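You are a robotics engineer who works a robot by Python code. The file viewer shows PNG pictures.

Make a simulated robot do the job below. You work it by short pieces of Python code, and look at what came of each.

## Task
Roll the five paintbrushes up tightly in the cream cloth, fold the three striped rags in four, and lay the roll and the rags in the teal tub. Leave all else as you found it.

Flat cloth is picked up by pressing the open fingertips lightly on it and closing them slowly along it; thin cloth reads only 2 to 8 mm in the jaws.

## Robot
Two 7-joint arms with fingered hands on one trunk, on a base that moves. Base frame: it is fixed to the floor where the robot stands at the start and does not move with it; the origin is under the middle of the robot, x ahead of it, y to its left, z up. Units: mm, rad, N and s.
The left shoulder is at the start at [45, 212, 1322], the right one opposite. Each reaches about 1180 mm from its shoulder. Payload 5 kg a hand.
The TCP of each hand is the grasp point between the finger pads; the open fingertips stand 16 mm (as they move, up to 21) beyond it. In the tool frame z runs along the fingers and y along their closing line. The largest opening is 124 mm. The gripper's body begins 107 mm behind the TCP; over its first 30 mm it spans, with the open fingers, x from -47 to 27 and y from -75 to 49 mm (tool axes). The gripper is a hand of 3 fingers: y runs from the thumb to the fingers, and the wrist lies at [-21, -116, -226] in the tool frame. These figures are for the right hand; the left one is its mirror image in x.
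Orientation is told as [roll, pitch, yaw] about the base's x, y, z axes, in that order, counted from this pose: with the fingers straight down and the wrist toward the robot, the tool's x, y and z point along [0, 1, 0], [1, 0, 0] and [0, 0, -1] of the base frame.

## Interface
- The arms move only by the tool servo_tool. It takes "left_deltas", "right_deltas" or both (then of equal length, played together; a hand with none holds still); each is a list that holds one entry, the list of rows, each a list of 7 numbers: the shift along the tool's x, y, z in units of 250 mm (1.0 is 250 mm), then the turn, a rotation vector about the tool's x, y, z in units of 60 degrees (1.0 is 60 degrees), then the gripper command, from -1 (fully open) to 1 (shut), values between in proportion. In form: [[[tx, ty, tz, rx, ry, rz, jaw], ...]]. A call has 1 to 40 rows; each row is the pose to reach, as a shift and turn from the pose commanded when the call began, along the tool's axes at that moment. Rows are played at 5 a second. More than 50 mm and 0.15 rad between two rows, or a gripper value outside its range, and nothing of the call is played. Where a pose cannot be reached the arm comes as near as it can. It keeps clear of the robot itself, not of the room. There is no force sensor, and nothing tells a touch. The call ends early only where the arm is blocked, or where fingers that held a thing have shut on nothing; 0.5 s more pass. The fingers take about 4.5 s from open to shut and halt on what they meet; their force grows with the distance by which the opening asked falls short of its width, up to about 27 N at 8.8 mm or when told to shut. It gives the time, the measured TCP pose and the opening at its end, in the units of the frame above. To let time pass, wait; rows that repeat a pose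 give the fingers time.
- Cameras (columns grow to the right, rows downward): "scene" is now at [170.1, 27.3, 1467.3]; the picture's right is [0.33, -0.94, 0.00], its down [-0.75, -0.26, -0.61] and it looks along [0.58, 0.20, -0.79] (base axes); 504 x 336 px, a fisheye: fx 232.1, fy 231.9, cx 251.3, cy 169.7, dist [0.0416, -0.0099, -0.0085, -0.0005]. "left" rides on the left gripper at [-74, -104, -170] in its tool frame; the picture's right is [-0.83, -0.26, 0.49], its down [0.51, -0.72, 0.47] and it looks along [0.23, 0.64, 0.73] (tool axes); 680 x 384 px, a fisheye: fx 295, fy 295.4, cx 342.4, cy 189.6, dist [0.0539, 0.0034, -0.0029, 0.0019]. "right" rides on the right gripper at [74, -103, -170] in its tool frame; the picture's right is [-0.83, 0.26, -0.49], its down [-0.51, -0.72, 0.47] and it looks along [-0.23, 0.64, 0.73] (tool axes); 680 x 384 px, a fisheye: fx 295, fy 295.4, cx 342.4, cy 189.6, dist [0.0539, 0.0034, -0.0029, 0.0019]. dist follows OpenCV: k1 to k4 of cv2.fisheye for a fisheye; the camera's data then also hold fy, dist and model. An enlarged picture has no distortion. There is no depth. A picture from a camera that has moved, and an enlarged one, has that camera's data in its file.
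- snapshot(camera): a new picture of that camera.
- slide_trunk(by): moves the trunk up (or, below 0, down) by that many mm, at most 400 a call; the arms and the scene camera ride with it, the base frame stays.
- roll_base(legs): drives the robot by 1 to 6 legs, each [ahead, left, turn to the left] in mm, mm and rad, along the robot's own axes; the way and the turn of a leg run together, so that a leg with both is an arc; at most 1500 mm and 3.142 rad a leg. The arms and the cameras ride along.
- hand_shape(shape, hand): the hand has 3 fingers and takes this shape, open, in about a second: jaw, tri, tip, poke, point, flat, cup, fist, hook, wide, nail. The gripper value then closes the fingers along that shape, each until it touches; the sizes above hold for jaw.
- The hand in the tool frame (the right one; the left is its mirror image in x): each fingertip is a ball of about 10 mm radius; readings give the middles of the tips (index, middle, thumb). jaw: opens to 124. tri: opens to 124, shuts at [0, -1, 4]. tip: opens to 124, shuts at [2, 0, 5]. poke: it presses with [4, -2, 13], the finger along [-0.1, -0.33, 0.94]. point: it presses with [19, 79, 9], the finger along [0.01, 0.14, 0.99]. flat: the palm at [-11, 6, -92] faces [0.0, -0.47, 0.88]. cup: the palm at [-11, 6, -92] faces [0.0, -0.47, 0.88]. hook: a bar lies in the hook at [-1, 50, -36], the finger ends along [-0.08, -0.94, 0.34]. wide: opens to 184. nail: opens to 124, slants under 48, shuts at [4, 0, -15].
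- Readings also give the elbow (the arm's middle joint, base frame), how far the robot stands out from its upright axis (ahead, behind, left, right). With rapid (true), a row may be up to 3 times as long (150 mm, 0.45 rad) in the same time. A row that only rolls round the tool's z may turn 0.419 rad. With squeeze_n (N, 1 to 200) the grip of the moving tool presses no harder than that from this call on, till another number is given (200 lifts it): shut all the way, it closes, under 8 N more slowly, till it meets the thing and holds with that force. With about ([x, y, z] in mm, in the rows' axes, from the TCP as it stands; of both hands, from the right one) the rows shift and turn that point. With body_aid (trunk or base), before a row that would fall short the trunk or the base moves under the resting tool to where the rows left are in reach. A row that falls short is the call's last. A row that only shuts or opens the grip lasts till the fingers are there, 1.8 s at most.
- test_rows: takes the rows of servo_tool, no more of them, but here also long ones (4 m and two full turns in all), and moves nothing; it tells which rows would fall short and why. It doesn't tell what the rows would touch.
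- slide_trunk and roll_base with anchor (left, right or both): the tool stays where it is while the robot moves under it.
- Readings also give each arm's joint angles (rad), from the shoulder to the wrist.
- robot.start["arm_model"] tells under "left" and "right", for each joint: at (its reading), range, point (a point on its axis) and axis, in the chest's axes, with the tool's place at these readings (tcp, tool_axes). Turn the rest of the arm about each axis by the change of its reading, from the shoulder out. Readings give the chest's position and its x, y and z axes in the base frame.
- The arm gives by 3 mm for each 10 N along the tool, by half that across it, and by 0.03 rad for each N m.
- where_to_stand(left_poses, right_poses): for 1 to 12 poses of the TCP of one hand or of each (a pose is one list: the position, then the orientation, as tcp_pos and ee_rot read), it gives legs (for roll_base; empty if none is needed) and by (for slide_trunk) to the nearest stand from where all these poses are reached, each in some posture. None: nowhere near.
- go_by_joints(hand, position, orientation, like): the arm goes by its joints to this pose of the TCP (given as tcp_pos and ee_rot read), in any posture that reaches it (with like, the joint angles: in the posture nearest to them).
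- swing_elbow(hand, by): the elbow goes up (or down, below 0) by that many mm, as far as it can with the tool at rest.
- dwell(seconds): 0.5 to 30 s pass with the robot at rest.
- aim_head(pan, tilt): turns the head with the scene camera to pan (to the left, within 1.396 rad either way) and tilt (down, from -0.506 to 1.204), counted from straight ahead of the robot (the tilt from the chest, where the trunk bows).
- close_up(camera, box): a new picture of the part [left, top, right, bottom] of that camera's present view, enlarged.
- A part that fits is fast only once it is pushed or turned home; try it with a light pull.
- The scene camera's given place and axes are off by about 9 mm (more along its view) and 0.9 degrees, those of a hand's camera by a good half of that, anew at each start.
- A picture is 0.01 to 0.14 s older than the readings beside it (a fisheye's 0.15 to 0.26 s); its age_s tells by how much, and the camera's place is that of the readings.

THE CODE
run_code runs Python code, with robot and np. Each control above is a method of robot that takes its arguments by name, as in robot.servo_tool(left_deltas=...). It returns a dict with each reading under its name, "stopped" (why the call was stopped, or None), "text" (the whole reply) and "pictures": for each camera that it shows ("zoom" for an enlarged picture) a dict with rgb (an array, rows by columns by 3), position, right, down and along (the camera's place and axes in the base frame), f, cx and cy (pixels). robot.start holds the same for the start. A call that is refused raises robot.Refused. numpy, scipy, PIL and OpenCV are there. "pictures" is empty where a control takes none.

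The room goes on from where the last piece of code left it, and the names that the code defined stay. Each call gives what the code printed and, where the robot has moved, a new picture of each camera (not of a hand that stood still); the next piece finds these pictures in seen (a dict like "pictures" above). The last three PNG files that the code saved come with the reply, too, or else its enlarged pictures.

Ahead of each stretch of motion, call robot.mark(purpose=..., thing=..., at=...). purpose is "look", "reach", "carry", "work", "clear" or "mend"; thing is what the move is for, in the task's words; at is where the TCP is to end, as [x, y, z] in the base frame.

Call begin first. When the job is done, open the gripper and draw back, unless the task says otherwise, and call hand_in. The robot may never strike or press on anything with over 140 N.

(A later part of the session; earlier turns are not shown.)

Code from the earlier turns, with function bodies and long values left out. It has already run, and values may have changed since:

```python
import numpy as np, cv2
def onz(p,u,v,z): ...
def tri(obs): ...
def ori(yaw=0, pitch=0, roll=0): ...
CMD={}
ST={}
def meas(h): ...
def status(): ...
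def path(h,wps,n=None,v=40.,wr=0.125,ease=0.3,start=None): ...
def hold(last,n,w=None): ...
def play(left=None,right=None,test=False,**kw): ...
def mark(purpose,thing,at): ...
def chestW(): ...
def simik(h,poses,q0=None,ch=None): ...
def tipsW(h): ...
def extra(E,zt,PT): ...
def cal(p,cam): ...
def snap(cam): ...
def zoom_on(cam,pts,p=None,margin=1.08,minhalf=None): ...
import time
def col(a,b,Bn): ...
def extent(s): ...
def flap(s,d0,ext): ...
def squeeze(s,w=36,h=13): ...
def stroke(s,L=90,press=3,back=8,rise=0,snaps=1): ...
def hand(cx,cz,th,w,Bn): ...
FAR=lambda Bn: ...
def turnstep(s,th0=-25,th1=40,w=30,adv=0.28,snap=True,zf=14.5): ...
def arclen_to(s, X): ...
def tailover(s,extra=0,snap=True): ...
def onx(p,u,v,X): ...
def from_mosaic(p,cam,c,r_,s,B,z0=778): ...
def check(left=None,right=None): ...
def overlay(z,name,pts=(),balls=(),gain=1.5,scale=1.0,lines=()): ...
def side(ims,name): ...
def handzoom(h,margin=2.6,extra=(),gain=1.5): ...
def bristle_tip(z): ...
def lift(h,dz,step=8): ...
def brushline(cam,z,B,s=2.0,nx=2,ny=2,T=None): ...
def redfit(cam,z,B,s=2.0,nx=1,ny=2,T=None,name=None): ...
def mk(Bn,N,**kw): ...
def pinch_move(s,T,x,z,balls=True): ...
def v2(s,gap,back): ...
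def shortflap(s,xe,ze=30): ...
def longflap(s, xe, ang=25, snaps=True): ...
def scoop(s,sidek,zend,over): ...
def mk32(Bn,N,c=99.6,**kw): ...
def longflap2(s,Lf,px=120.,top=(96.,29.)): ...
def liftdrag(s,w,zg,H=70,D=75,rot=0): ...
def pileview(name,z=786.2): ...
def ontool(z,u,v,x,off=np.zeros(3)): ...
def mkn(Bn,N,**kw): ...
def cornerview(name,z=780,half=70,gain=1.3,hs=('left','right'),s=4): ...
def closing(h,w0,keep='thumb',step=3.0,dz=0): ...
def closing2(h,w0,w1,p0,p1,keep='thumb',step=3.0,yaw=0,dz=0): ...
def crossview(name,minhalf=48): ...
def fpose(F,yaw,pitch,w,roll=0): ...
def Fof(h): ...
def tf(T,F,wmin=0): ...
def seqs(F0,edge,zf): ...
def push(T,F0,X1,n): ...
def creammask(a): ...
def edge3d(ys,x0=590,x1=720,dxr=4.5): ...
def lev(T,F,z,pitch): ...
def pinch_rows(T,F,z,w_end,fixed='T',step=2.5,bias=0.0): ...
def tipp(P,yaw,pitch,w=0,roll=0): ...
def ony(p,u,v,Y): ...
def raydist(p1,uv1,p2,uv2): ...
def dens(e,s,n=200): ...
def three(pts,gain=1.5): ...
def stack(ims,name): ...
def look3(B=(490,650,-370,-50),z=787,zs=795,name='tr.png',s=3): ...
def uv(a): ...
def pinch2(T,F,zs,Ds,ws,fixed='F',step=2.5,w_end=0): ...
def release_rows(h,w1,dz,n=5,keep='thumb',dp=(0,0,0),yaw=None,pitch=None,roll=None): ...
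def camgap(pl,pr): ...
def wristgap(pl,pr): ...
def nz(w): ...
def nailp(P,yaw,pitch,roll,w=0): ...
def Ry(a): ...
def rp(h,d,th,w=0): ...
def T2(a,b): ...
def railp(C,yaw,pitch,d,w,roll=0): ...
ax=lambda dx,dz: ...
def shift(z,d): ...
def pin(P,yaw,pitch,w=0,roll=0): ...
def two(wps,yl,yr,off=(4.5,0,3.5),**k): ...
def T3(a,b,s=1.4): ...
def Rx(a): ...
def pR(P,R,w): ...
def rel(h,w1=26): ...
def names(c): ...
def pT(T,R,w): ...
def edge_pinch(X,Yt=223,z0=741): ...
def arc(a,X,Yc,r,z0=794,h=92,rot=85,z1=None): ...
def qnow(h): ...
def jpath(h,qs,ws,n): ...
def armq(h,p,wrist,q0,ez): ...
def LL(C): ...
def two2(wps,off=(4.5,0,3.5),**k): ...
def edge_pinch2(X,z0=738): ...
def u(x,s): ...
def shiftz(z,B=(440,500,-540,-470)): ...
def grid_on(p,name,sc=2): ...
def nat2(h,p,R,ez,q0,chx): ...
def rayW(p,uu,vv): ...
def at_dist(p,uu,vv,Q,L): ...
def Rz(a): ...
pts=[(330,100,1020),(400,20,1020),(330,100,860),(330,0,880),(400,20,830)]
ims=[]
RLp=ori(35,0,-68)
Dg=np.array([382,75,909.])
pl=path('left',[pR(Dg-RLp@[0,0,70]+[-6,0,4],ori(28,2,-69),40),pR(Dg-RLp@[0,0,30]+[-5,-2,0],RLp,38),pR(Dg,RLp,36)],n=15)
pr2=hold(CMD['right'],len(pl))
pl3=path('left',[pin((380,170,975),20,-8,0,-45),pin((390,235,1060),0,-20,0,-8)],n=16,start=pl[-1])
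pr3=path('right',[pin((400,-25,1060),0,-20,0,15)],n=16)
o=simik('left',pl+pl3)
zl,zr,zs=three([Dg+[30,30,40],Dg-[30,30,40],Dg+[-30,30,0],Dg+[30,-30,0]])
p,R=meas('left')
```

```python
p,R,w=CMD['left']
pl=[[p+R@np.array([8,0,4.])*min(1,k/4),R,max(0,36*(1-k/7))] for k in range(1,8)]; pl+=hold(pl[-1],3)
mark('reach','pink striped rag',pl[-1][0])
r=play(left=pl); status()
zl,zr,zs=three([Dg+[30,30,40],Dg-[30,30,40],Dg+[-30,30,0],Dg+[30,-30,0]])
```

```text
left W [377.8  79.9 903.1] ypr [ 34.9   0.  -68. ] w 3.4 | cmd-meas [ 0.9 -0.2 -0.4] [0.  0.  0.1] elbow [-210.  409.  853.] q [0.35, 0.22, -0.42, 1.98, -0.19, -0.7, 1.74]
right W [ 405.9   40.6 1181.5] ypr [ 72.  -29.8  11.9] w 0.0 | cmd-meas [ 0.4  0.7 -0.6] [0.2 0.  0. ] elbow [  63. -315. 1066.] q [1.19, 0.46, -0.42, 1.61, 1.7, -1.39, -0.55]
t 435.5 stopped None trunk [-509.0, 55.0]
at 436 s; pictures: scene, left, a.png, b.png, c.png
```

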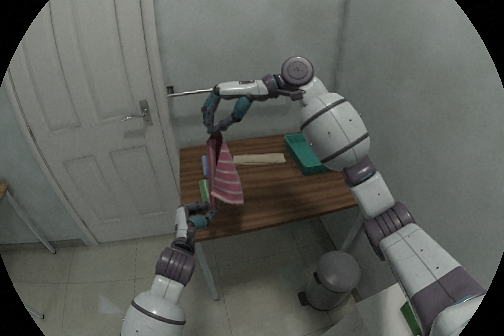

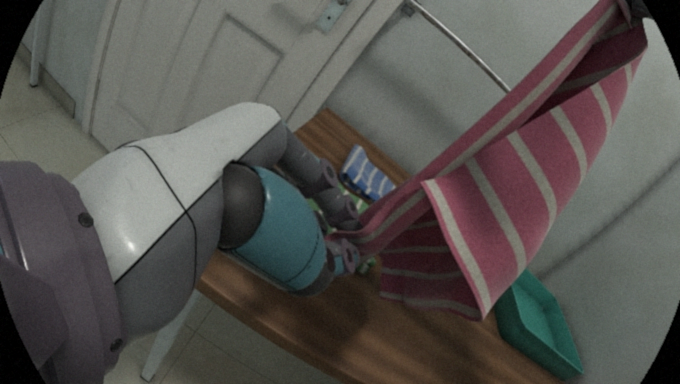

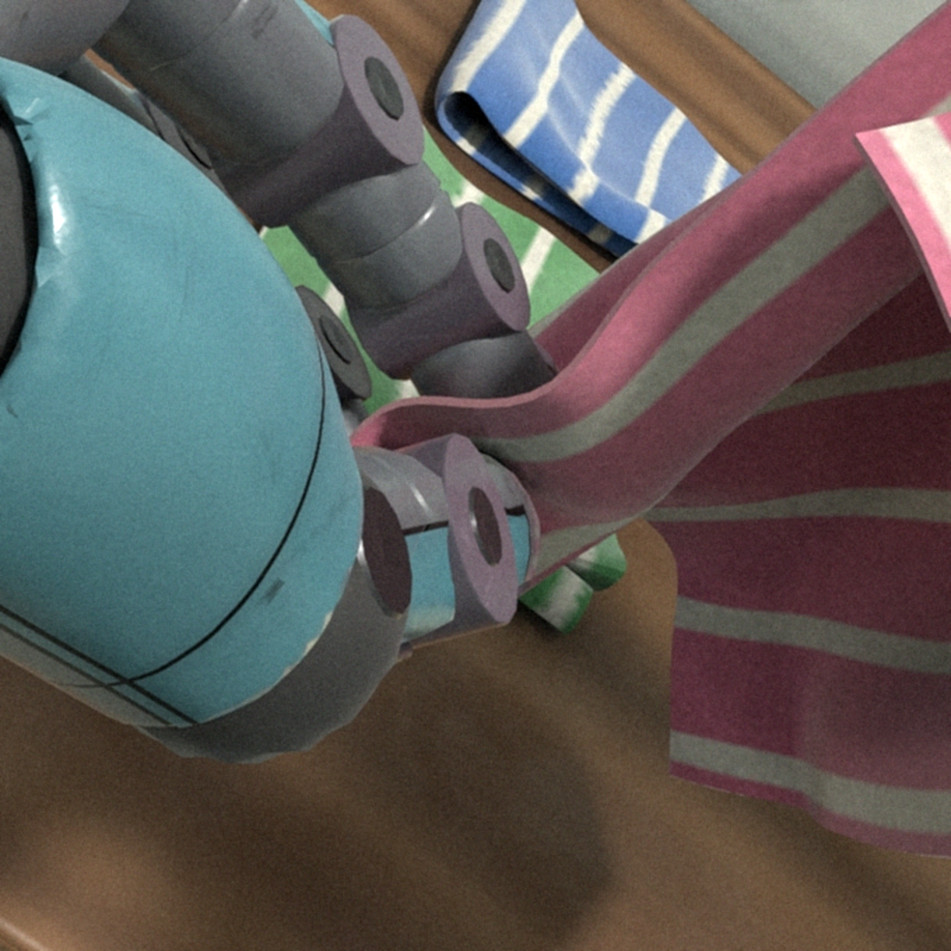

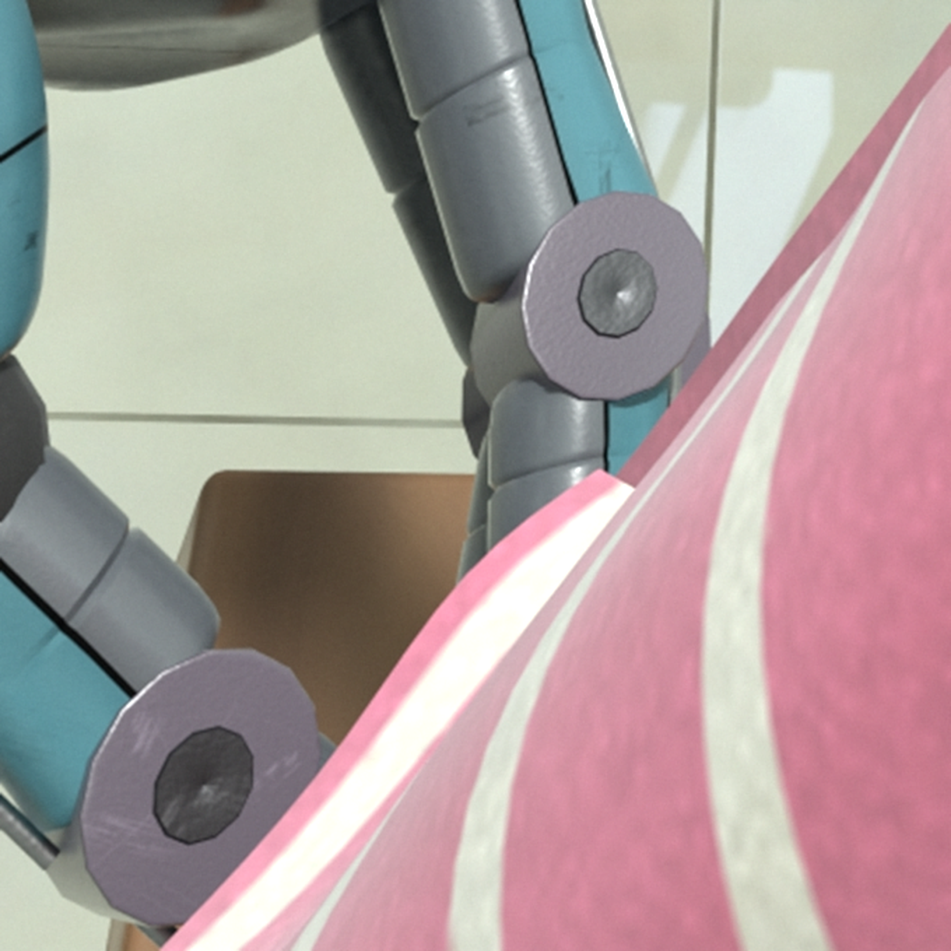

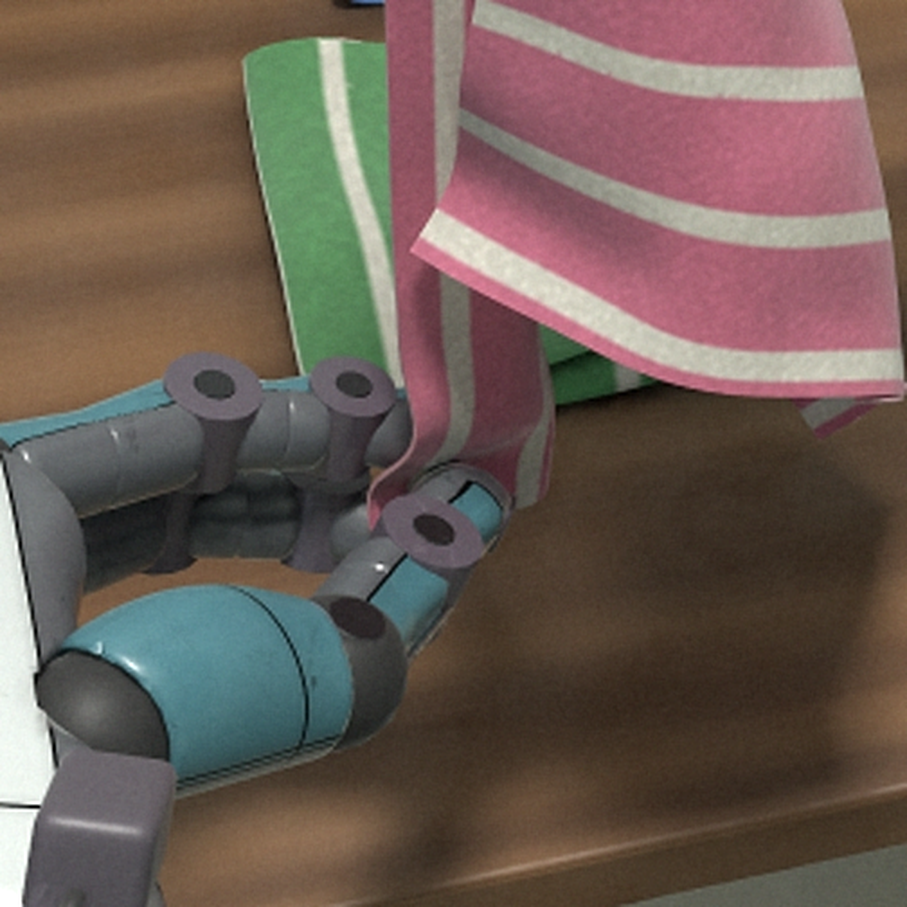

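```python
pl=path('left',[pin((378,160,965),25,-5,0,-45),pin((360,205,1050),8,-14,0,-15),pin((340,210,1055),0,-18,0,0)],n=22)
pr=path('right',[pin((395,10,1150),48,-27,0,14),pin((368,-45,1085),16,-21,0,15),pin((344,-56,1058),0,-18,0,15)],n=22)
pp=lambda x:x[0]+x[1]@[0,0,7.]
print([round(np.linalg.norm(pp(a)-pp(b))) for a,b in zip(pl,pr)]); check(pl,pr); print(round(camgap(pl,pr)))
```

```text
[275, 270, 264, 258, 251, 246, 242, 239, 236, 233, 232, 234, 237, 242, 247, 252, 256, 260, 263, 265, 266, 266]
left rows 22 err 0.2 0.001 elbow min [-205.  417.  855.] max [  13.  600. 1040.] end [  13.  599. 1040.] margin [1.51, 0.63, 1.8, 0.2, 2.53, 0.37, 1.27]
right rows 22 err 0.2 0.001 elbow min [-103. -399.  974.] max [  61. -316. 1064.] end [-103. -377.  974.] margin [1.79, 0.86, 2.15, 0.25, 1.17, 0.63, 2.26]
167
at 436 s; pictures: none, as the robot has not moved
```

```python
mark('work','pink striped rag',pl[-1][0])
r=play(left=pl,right=pr); status()
time.sleep(1.5)
pts=[(340,250,1070),(340,-100,1070),(340,250,790),(340,-100,790)]
zs=zoom_on('scene',pts); overlay(zs,'c.png',gain=1.3,scale=1.8)
crossview('a.png',minhalf=60)
```

```text
left W [ 336.9  209.2 1062.9] ypr [ -0.2 -18.3  -0. ] w 1.6 | cmd-meas [ 1.   0.8 -1.2] [0.  0.3 0.2] elbow [  12.  599. 1039.] q [0.99, 0.7, -0.76, 2.32, 0.23, -1.64, 0.99]
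right W [ 341.7  -57.5 1064.5] ypr [ -0.1 -18.   15.2] w 0.0 | cmd-meas [ 0.2 -0.4 -0.1] [-0.2  0.   0.1] elbow [-104. -376.  973.] q [0.73, 0.62, -0.36, 2.26, 0.48, -1.35, 0.74]
t 441.2 stopped None trunk [-509.0, 55.0]
at 442 s; pictures: scene, right, left, c.png, a.png
```

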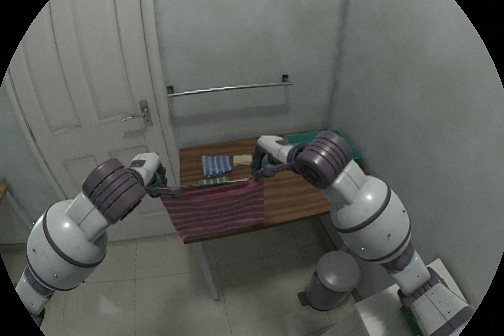

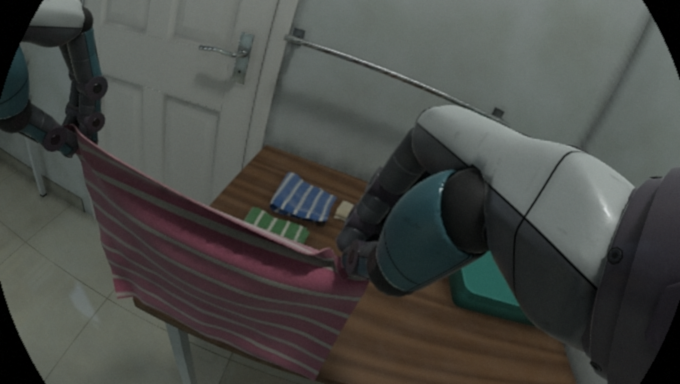

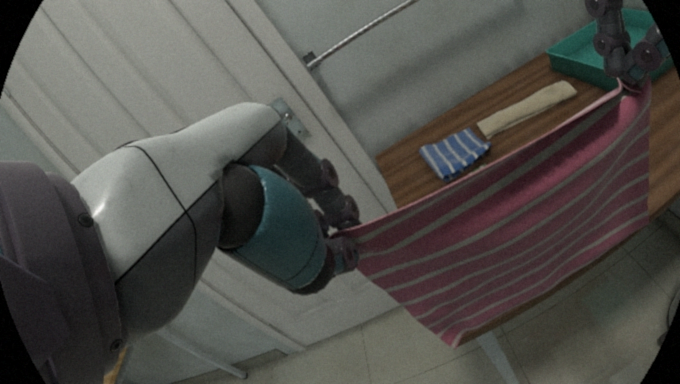

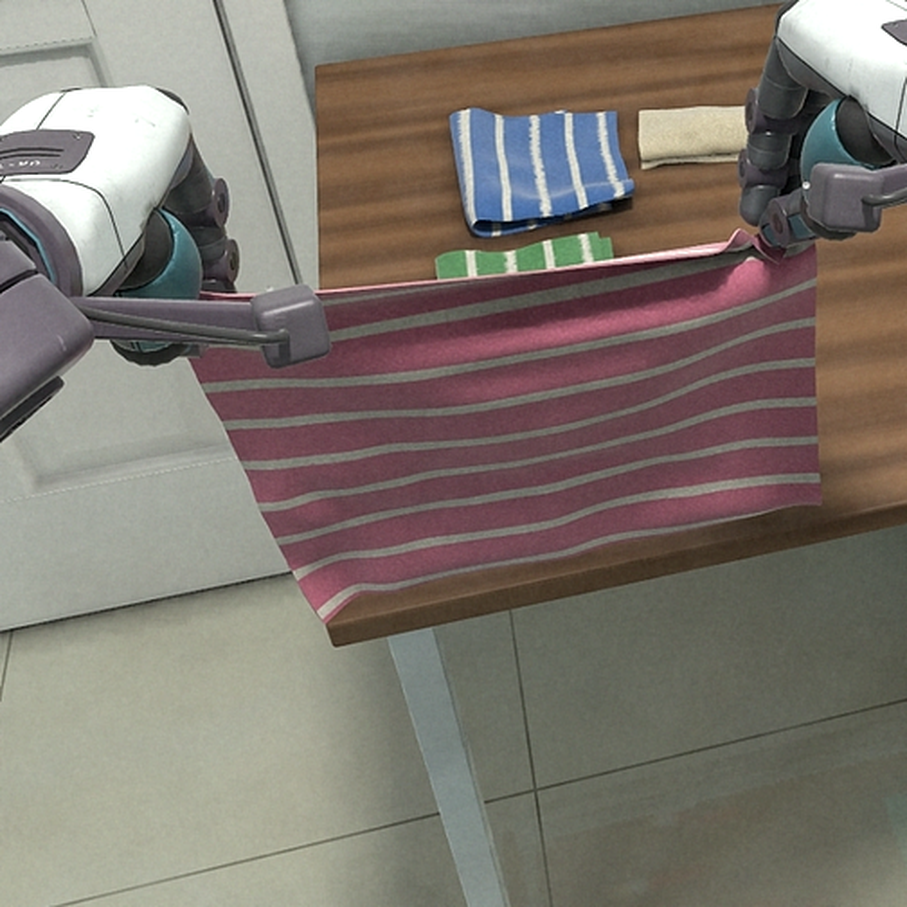

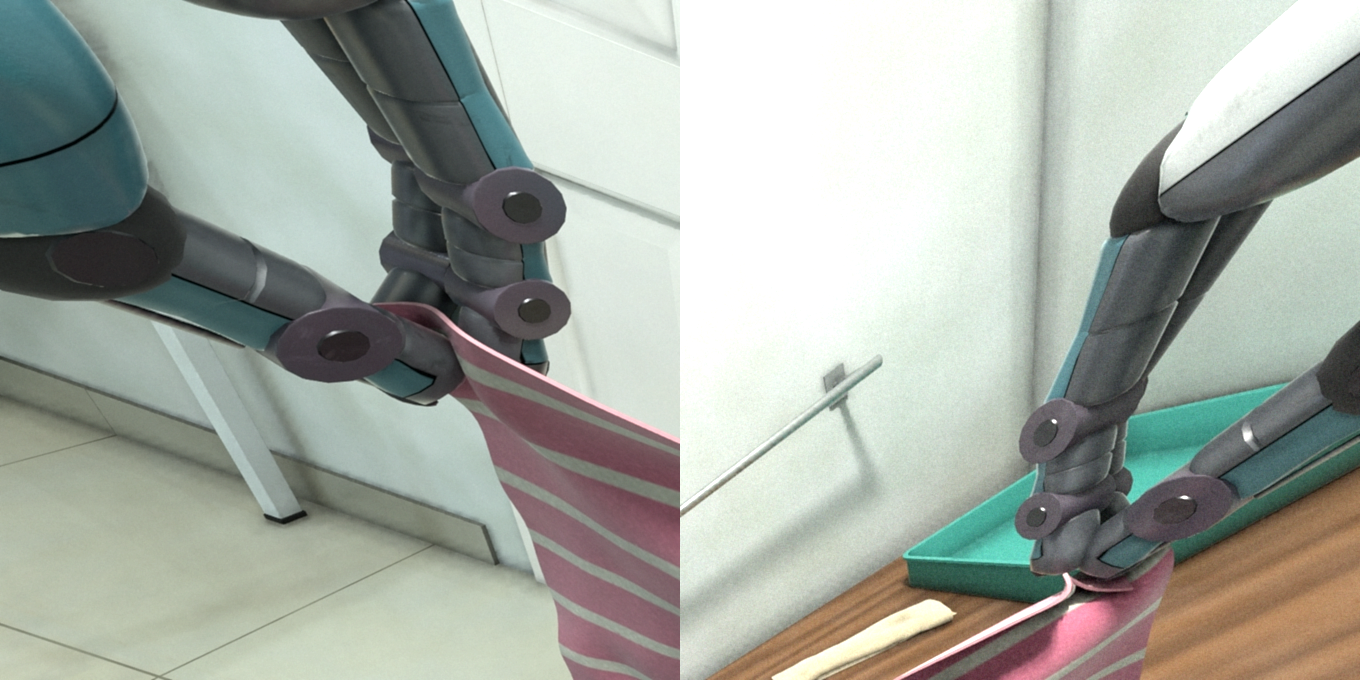

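```python
sl=snap('left'); sr=snap('right')
print('C',tri([(zs,u(328,1.8),u(624,1.8)),(sl,455,347),(sr,115,297)]))
print('B',tri([(zs,u(822,1.8),u(505,1.8)),(sl,648,225),(sr,315,378)]))
print('table corner',onz(zs,u(330,1.8),u(628,1.8),779), onz(zs,u(316,1.8),u(65,1.8),779), onz(zs,u(900,1.8),u(503,1.8),779))
print('green near corners',onz(zs,u(437,1.8),u(255,1.8),790))
c=meas('right')[0]
z1=zoom_on('right',[c+[0,0,-15]],minhalf=40); z2=zoom_on('scene',[c+[0,0,-15]],minhalf=20); z3=zoom_on('left',[c+[0,0,-15]],minhalf=25)
overlay(z1,'a.png',gain=1.7,scale=1.3); overlay(z2,'b.png',gain=1.5,scale=1.6); overlay(z3,'c.png',gain=1.5,scale=1.3)
```

```text
C (array([331.8, 196.2, 828. ]), array([2.6, 1.7, 1.9]))
B (array([331.5, -87.4, 844.6]), array([1.9, 4.1, 5.2]))
table corner [359.6 203.3 779. ] [957.8 211.3 779. ] [ 366.5 -151.3  779. ]
green near corners [659.3 119.9 790. ]
at 442 s; pictures: a.png, b.png, c.png
```

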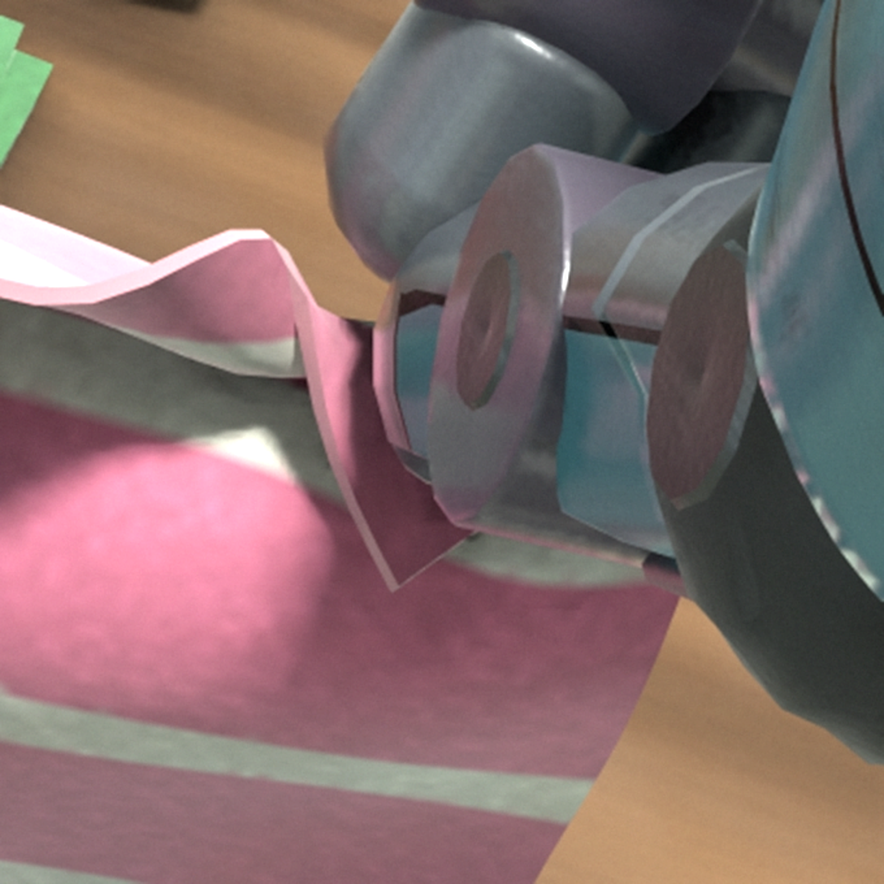

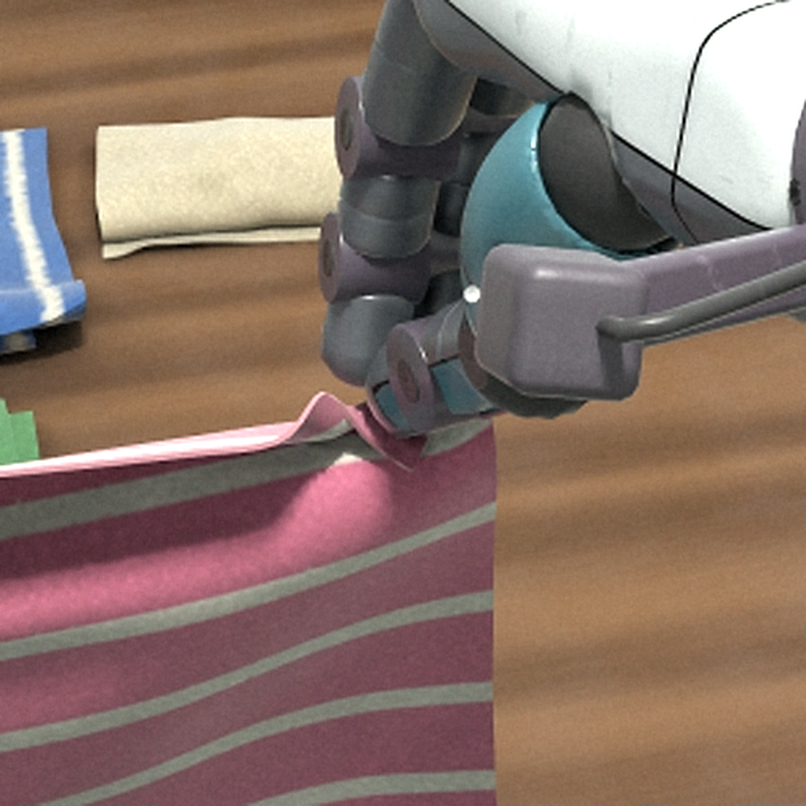

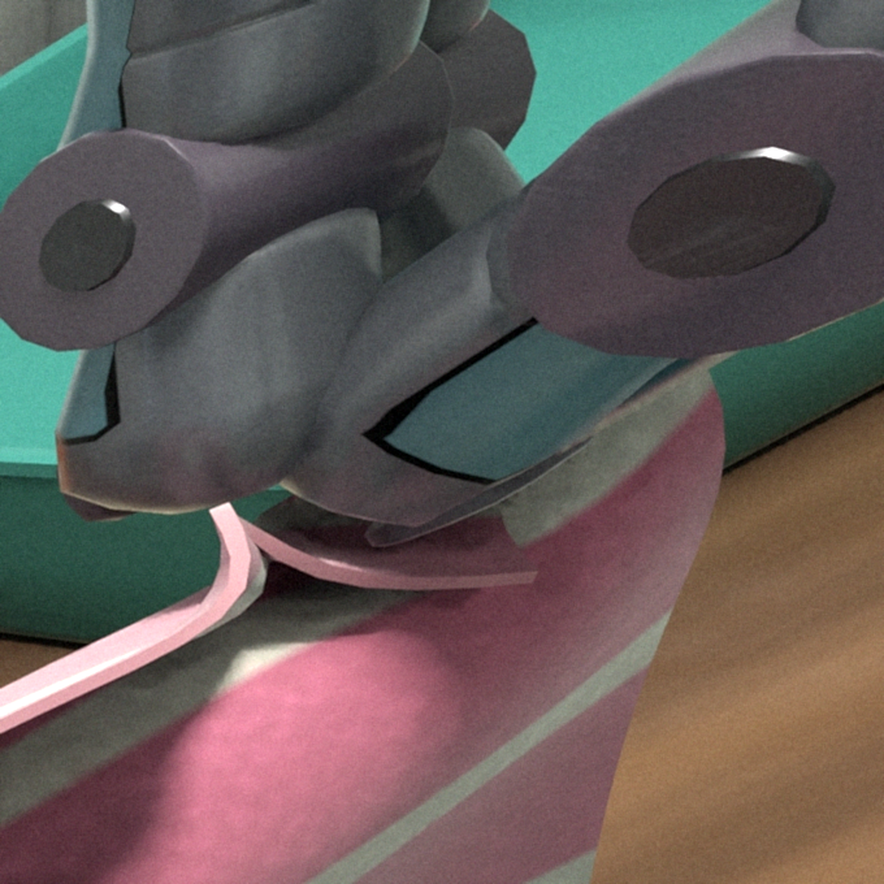

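```python
def duo(wps,n=None,v=14):
    # (x, zl, dxr, dzr, pitch, rollR)
    pl=path('left',[pin((x,222,z),0,pt,0,0) for x,z,dx,dz,pt,rr in wps],n=n,v=v)
    pr=path('right',[pin((x+4.5+dx,-41,z+3+dz),0,pt,0,rr) for x,z,dx,dz,pt,rr in wps],n=len(pl)); return pl,pr
pl,pr=duo([(338,1012,0,-14,-18,14),(365,993,0,-14,-18,13),(432,968,0,-14,-18,12),(490,900,0,-14,-18,10)],v=13)
check(pl,pr); print(round(camgap(pl,pr)),[round(np.linalg.norm(pp(a)-pp(b))) for a,b in zip(pl,pr)])
mark('work','pink striped rag',pl[-1][0])
r=play(left=pl,right=pr); status()
look3((340,560,-120,270),z=781,zs=781,s=2.5)
zs=zoom_on('scene',[(350,250,780),(350,-100,780),(520,250,900),(520,-100,900)]); overlay(zs,'c.png',gain=1.3,scale=1.8)
```

```text
left rows 25 err 0.1 0.0 elbow min [ -18.  565. 1010.] max [  12.  615. 1038.] end [  12.  565. 1010.] margin [1.99, 1.02, 1.74, 0.2, 2.64, 0.37, 1.98]
right rows 25 err 0.2 0.0 elbow min [-130. -376.  947.] max [ -62. -302.  972.] end [ -62. -302.  947.] margin [1.8, 0.85, 2.04, 0.25, 2.39, 0.66, 2.26]
147 [266, 266, 266, 266, 265, 264, 263, 263, 263, 263, 263, 263, 263, 263, 263, 263, 263, 263, 263, 263, 263, 263, 263, 263, 263]
left W [487.8 221.2 907.3] ypr [ -0.1 -18.   -0. ] w 1.6 | cmd-meas [ 0.1  0.8 -0.6] [-0.  -0.   0.1] elbow [  12.  564. 1009.] q [0.95, 0.61, -0.82, 1.83, 0.12, -1.19, 0.95]
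right W [492.6 -41.6 896.1] ypr [ -0.1 -18.    9.9] w 0.0 | cmd-meas [-0.2 -0.6 -0.5] [ 0.1 -0.   0.1] elbow [ -62. -300.  946.] q [0.79, 0.45, -0.53, 1.75, 0.28, -1.0, 0.62]
t 447.2 stopped None trunk [-509.0, 55.0]
at 447 s; pictures: scene, right, left, tr.png, c.png
```

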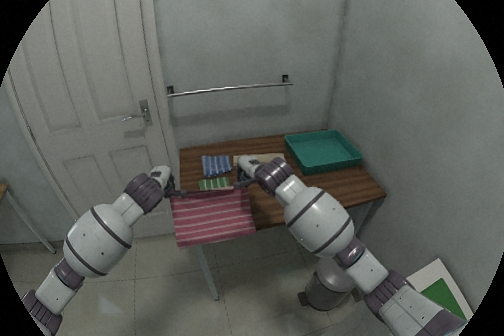

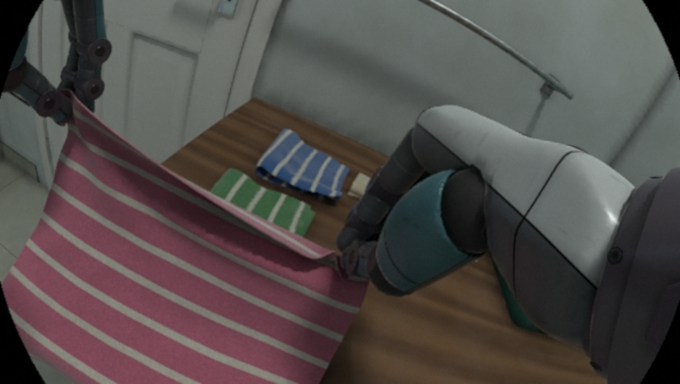

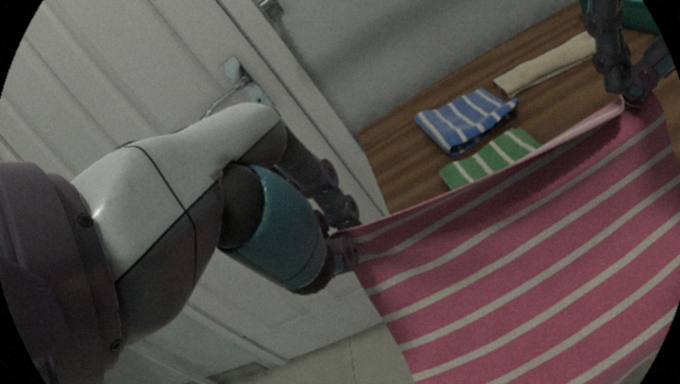

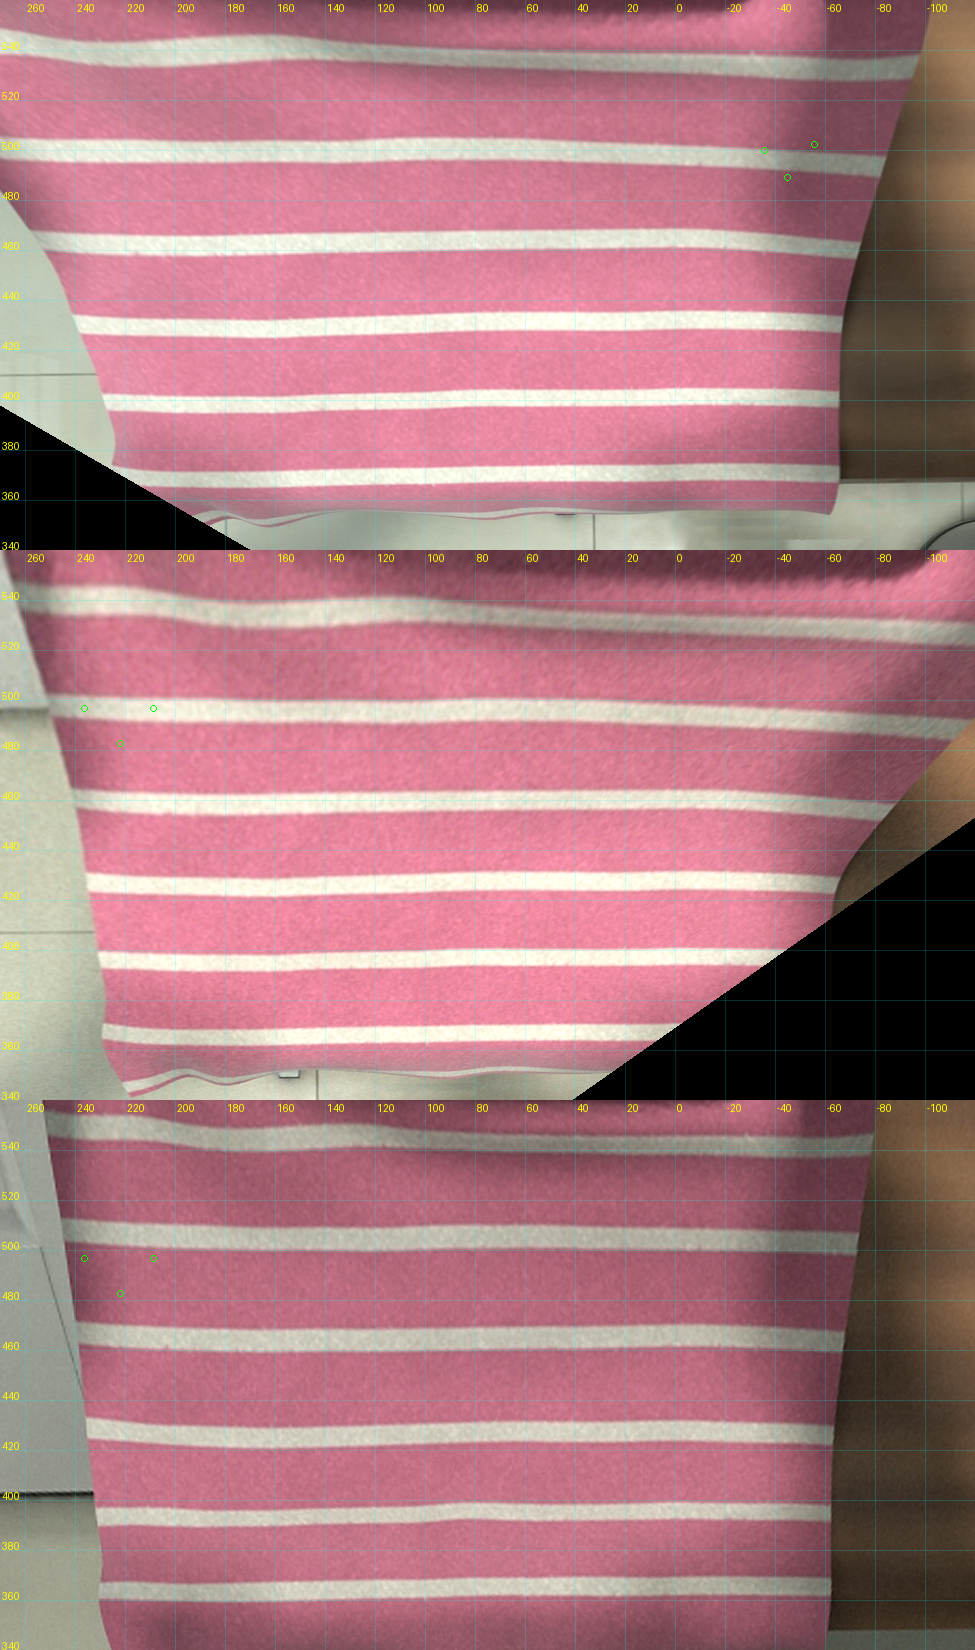

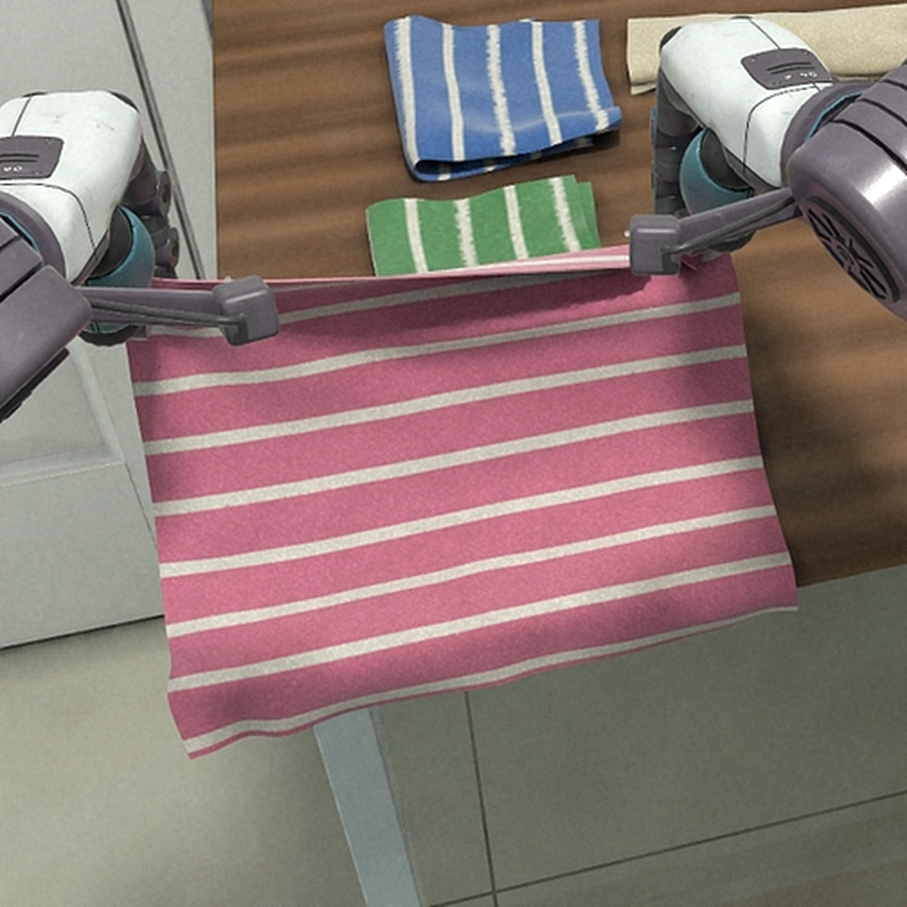

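```python
pl1,pr1=duo([(522,899,0,-14,-18,10)],n=4)
def duo2(wps,sl,sr,n=None,v=12):
    pl=path('left',[pin((x,222,z),0,pt,0,0) for x,z,dx,dz,pt,rr in wps],n=n,v=v,start=sl)
    pr=path('right',[pin((x+4.5+dx,-41,z+3+dz),0,pt,0,rr) for x,z,dx,dz,pt,rr in wps],n=len(pl),start=sr); return pl,pr
pl2,pr2=duo2([(492,894,2,-13,-19,10),(456,872,7,-11,-22,9),(420,838,11,-7,-26,7),(396,813,13,-2,-29,5),(388,803,14,0,-30,4)],pl1[-1],pr1[-1],v=12)
pl=pl1+pl2; pr=pr1+pr2
check(pl,pr); print(round(camgap(pl,pr)))
mark('work','pink striped rag',pl[-1][0])
r=play(left=pl,right=pr); status()
look3((330,530,-110,270),z=783,zs=783,s=2.5)
zs=zoom_on('scene',[(350,250,780),(350,-100,780),(520,250,800),(520,-100,800)]); overlay(zs,'c.png',gain=1.3,scale=1.8)
crossview('a.png',minhalf=60)
```

```text
left rows 23 err 0.3 0.001 elbow min [-107.  551.  954.] max [  29.  588. 1014.] end [-107.  588.  954.] margin [1.77, 0.98, 1.71, 0.56, 2.46, 0.83, 1.76]
right rows 23 err 0.2 0.0 elbow min [-199. -303.  886.] max [ -39. -280.  955.] end [-199. -280.  886.] margin [1.6, 0.81, 2.03, 0.64, 2.57, 1.01, 2.26]
129
left W [384.1 221.  809.5] ypr [ -0.1 -29.8  -0.2] w 1.6 | cmd-meas [ 0.4  1.  -0.4] [ 0.1 -0.2  0.2] elbow [-106.  589.  954.] q [0.62, 0.66, -0.85, 1.95, -0.4, -1.02, 1.24]
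right W [402.4 -41.4 813.3] ypr [  0.3 -30.1   3.7] w 0.0 | cmd-meas [ 0.6 -0.1 -1.3] [ 0.2  0.1 -0.1] elbow [-199. -280.  886.] q [0.45, 0.41, -0.47, 1.88, -0.19, -0.76, 0.73]
t 452.3 stopped None trunk [-509.0, 55.0]
at 452 s; pictures: scene, right, left, tr.png, c.png, a.png
```

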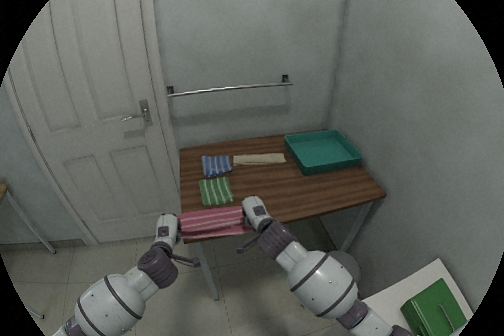

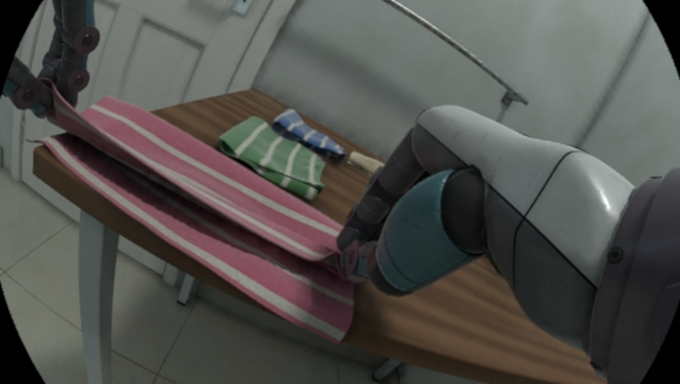

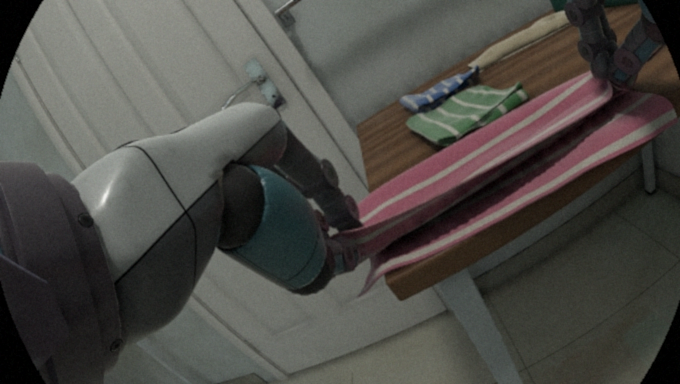

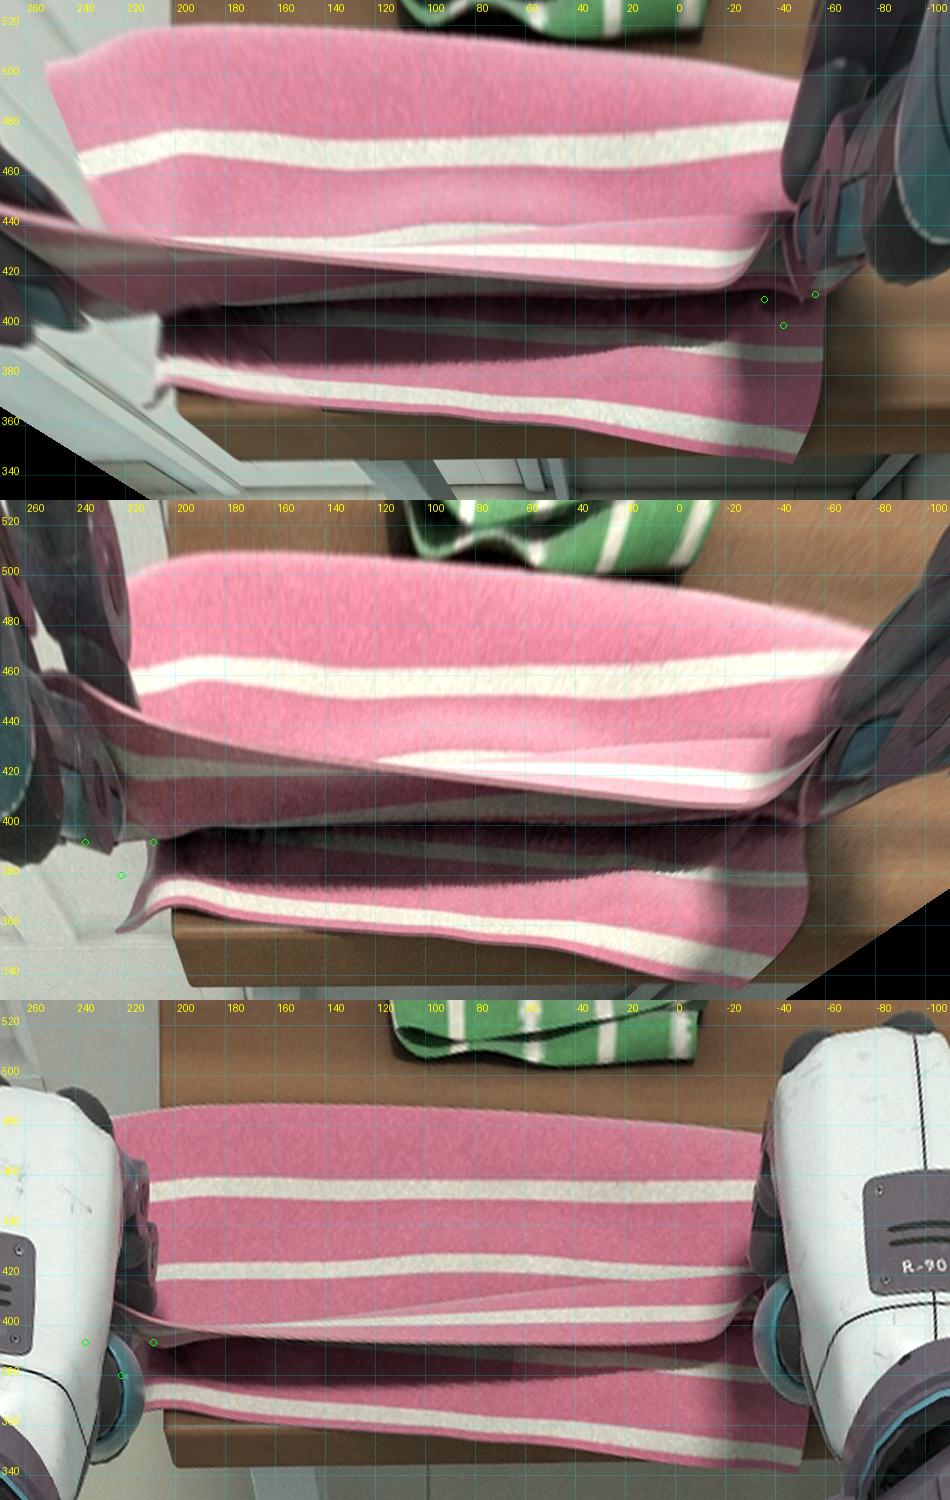

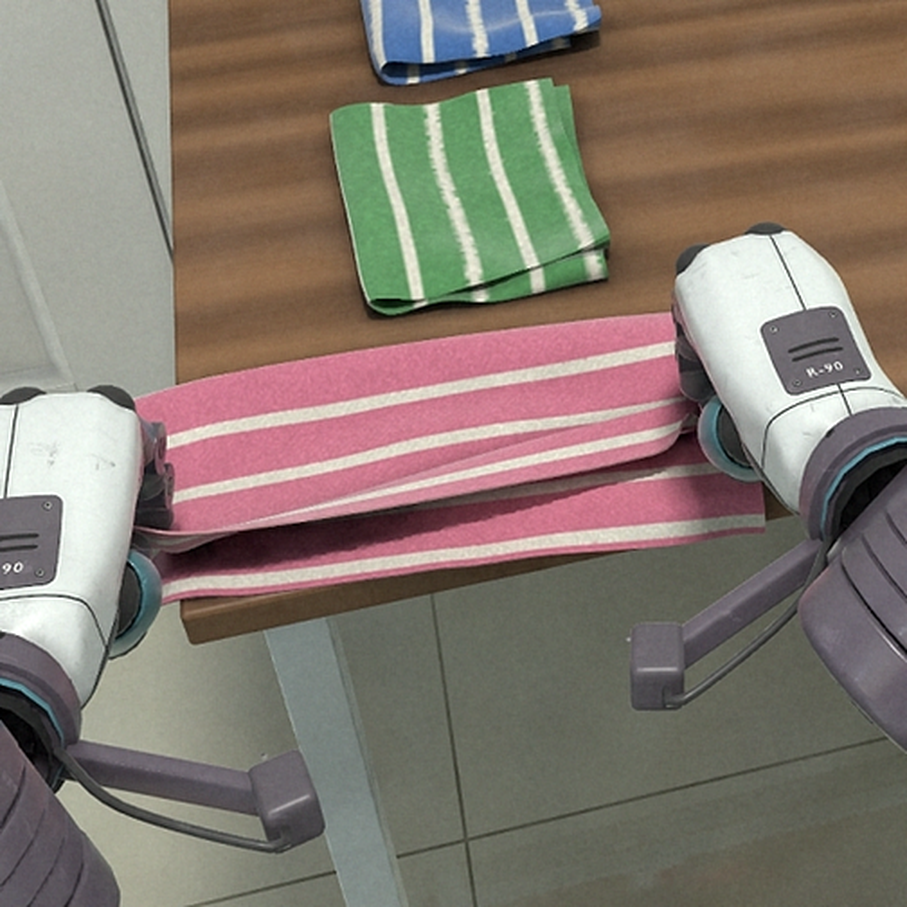

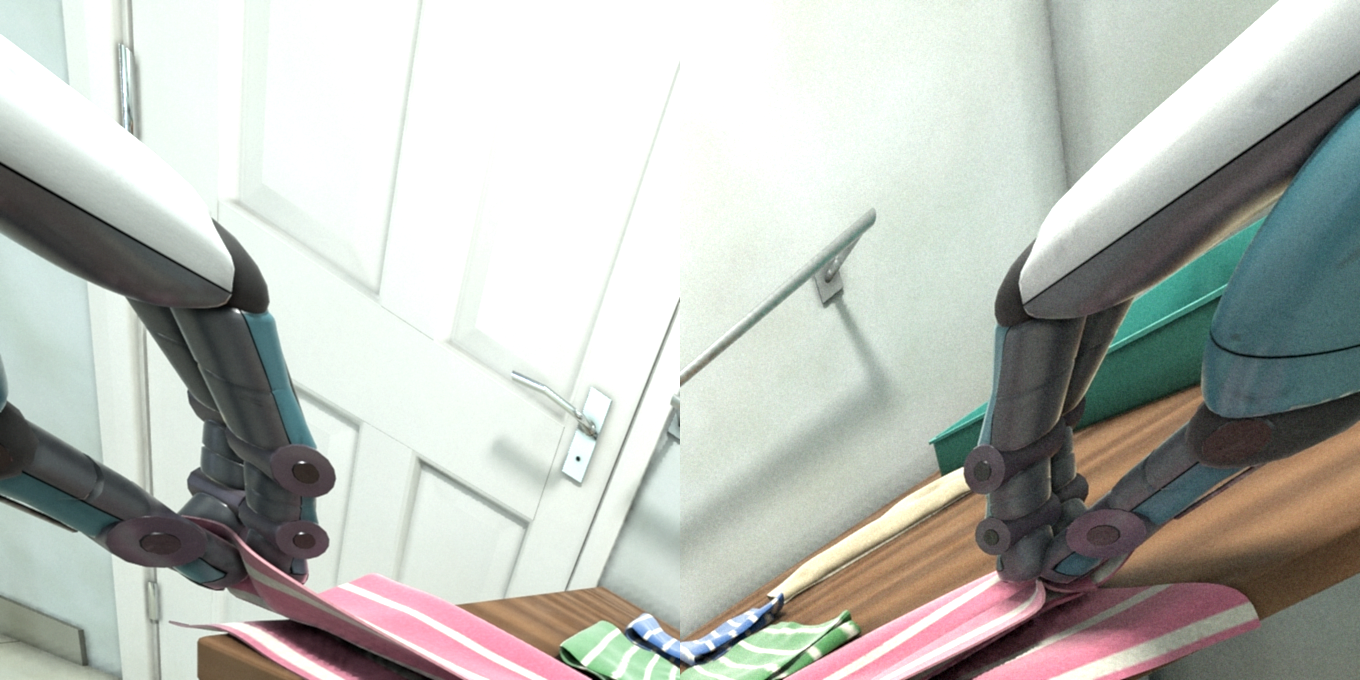

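```python
pl=path('left',[pin((385,219,802),-3,-30,0,0)],n=5)
pr=path('right',[pin((378,-42,805),-4,-30,0,3)],n=5); check(pl,pr)
mark('work','pink striped rag',pr[-1][0])
r=play(left=pl,right=pr); status()
look3((320,520,-110,270),z=783,zs=783,s=2.5)
zs=zoom_on('scene',[(340,250,780),(340,-100,780),(520,250,800),(520,-100,800)]); overlay(zs,'c.png',gain=1.3,scale=1.8)
side([overlay(zoom_on('right',[meas('right')[0]+[0,10,-20]],minhalf=60),None,gain=1.7),overlay(zoom_on('left',[meas('right')[0]+[0,0,-20]],minhalf=40),None,gain=1.7)],'a.png')
```

```text
left rows 5 err 0.0 0.0 elbow min [-107.  590.  955.] max [-106.  597.  960.] end [-107.  597.  960.] margin [1.77, 1.06, 1.7, 0.56, 2.46, 0.99, 1.76]
right rows 5 err 0.2 0.0 elbow min [-230. -276.  873.] max [-204. -256.  884.] end [-230. -256.  873.] margin [1.53, 0.76, 2.1, 0.57, 2.55, 1.19, 2.24]
left W [381.6 218.9 808.7] ypr [ -2.9 -29.9   0. ] w 1.6 | cmd-meas [-0.1  0.3 -0.6] [-0.  -0.1 -0.1] elbow [-107.  597.  960.] q [0.62, 0.68, -0.86, 1.95, -0.38, -0.97, 1.23]
right W [374.4 -41.4 812.3] ypr [ -3.9 -29.9   3.1] w 0.0 | cmd-meas [ 0.1 -0.7 -1.2] [-0.1 -0.1 -0.1] elbow [-229. -257.  874.] q [0.38, 0.36, -0.45, 1.94, -0.3, -0.82, 0.76]
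t 453.8 stopped None trunk [-509.0, 55.0]
at 454 s; pictures: scene, right, tr.png, c.png, a.png
```

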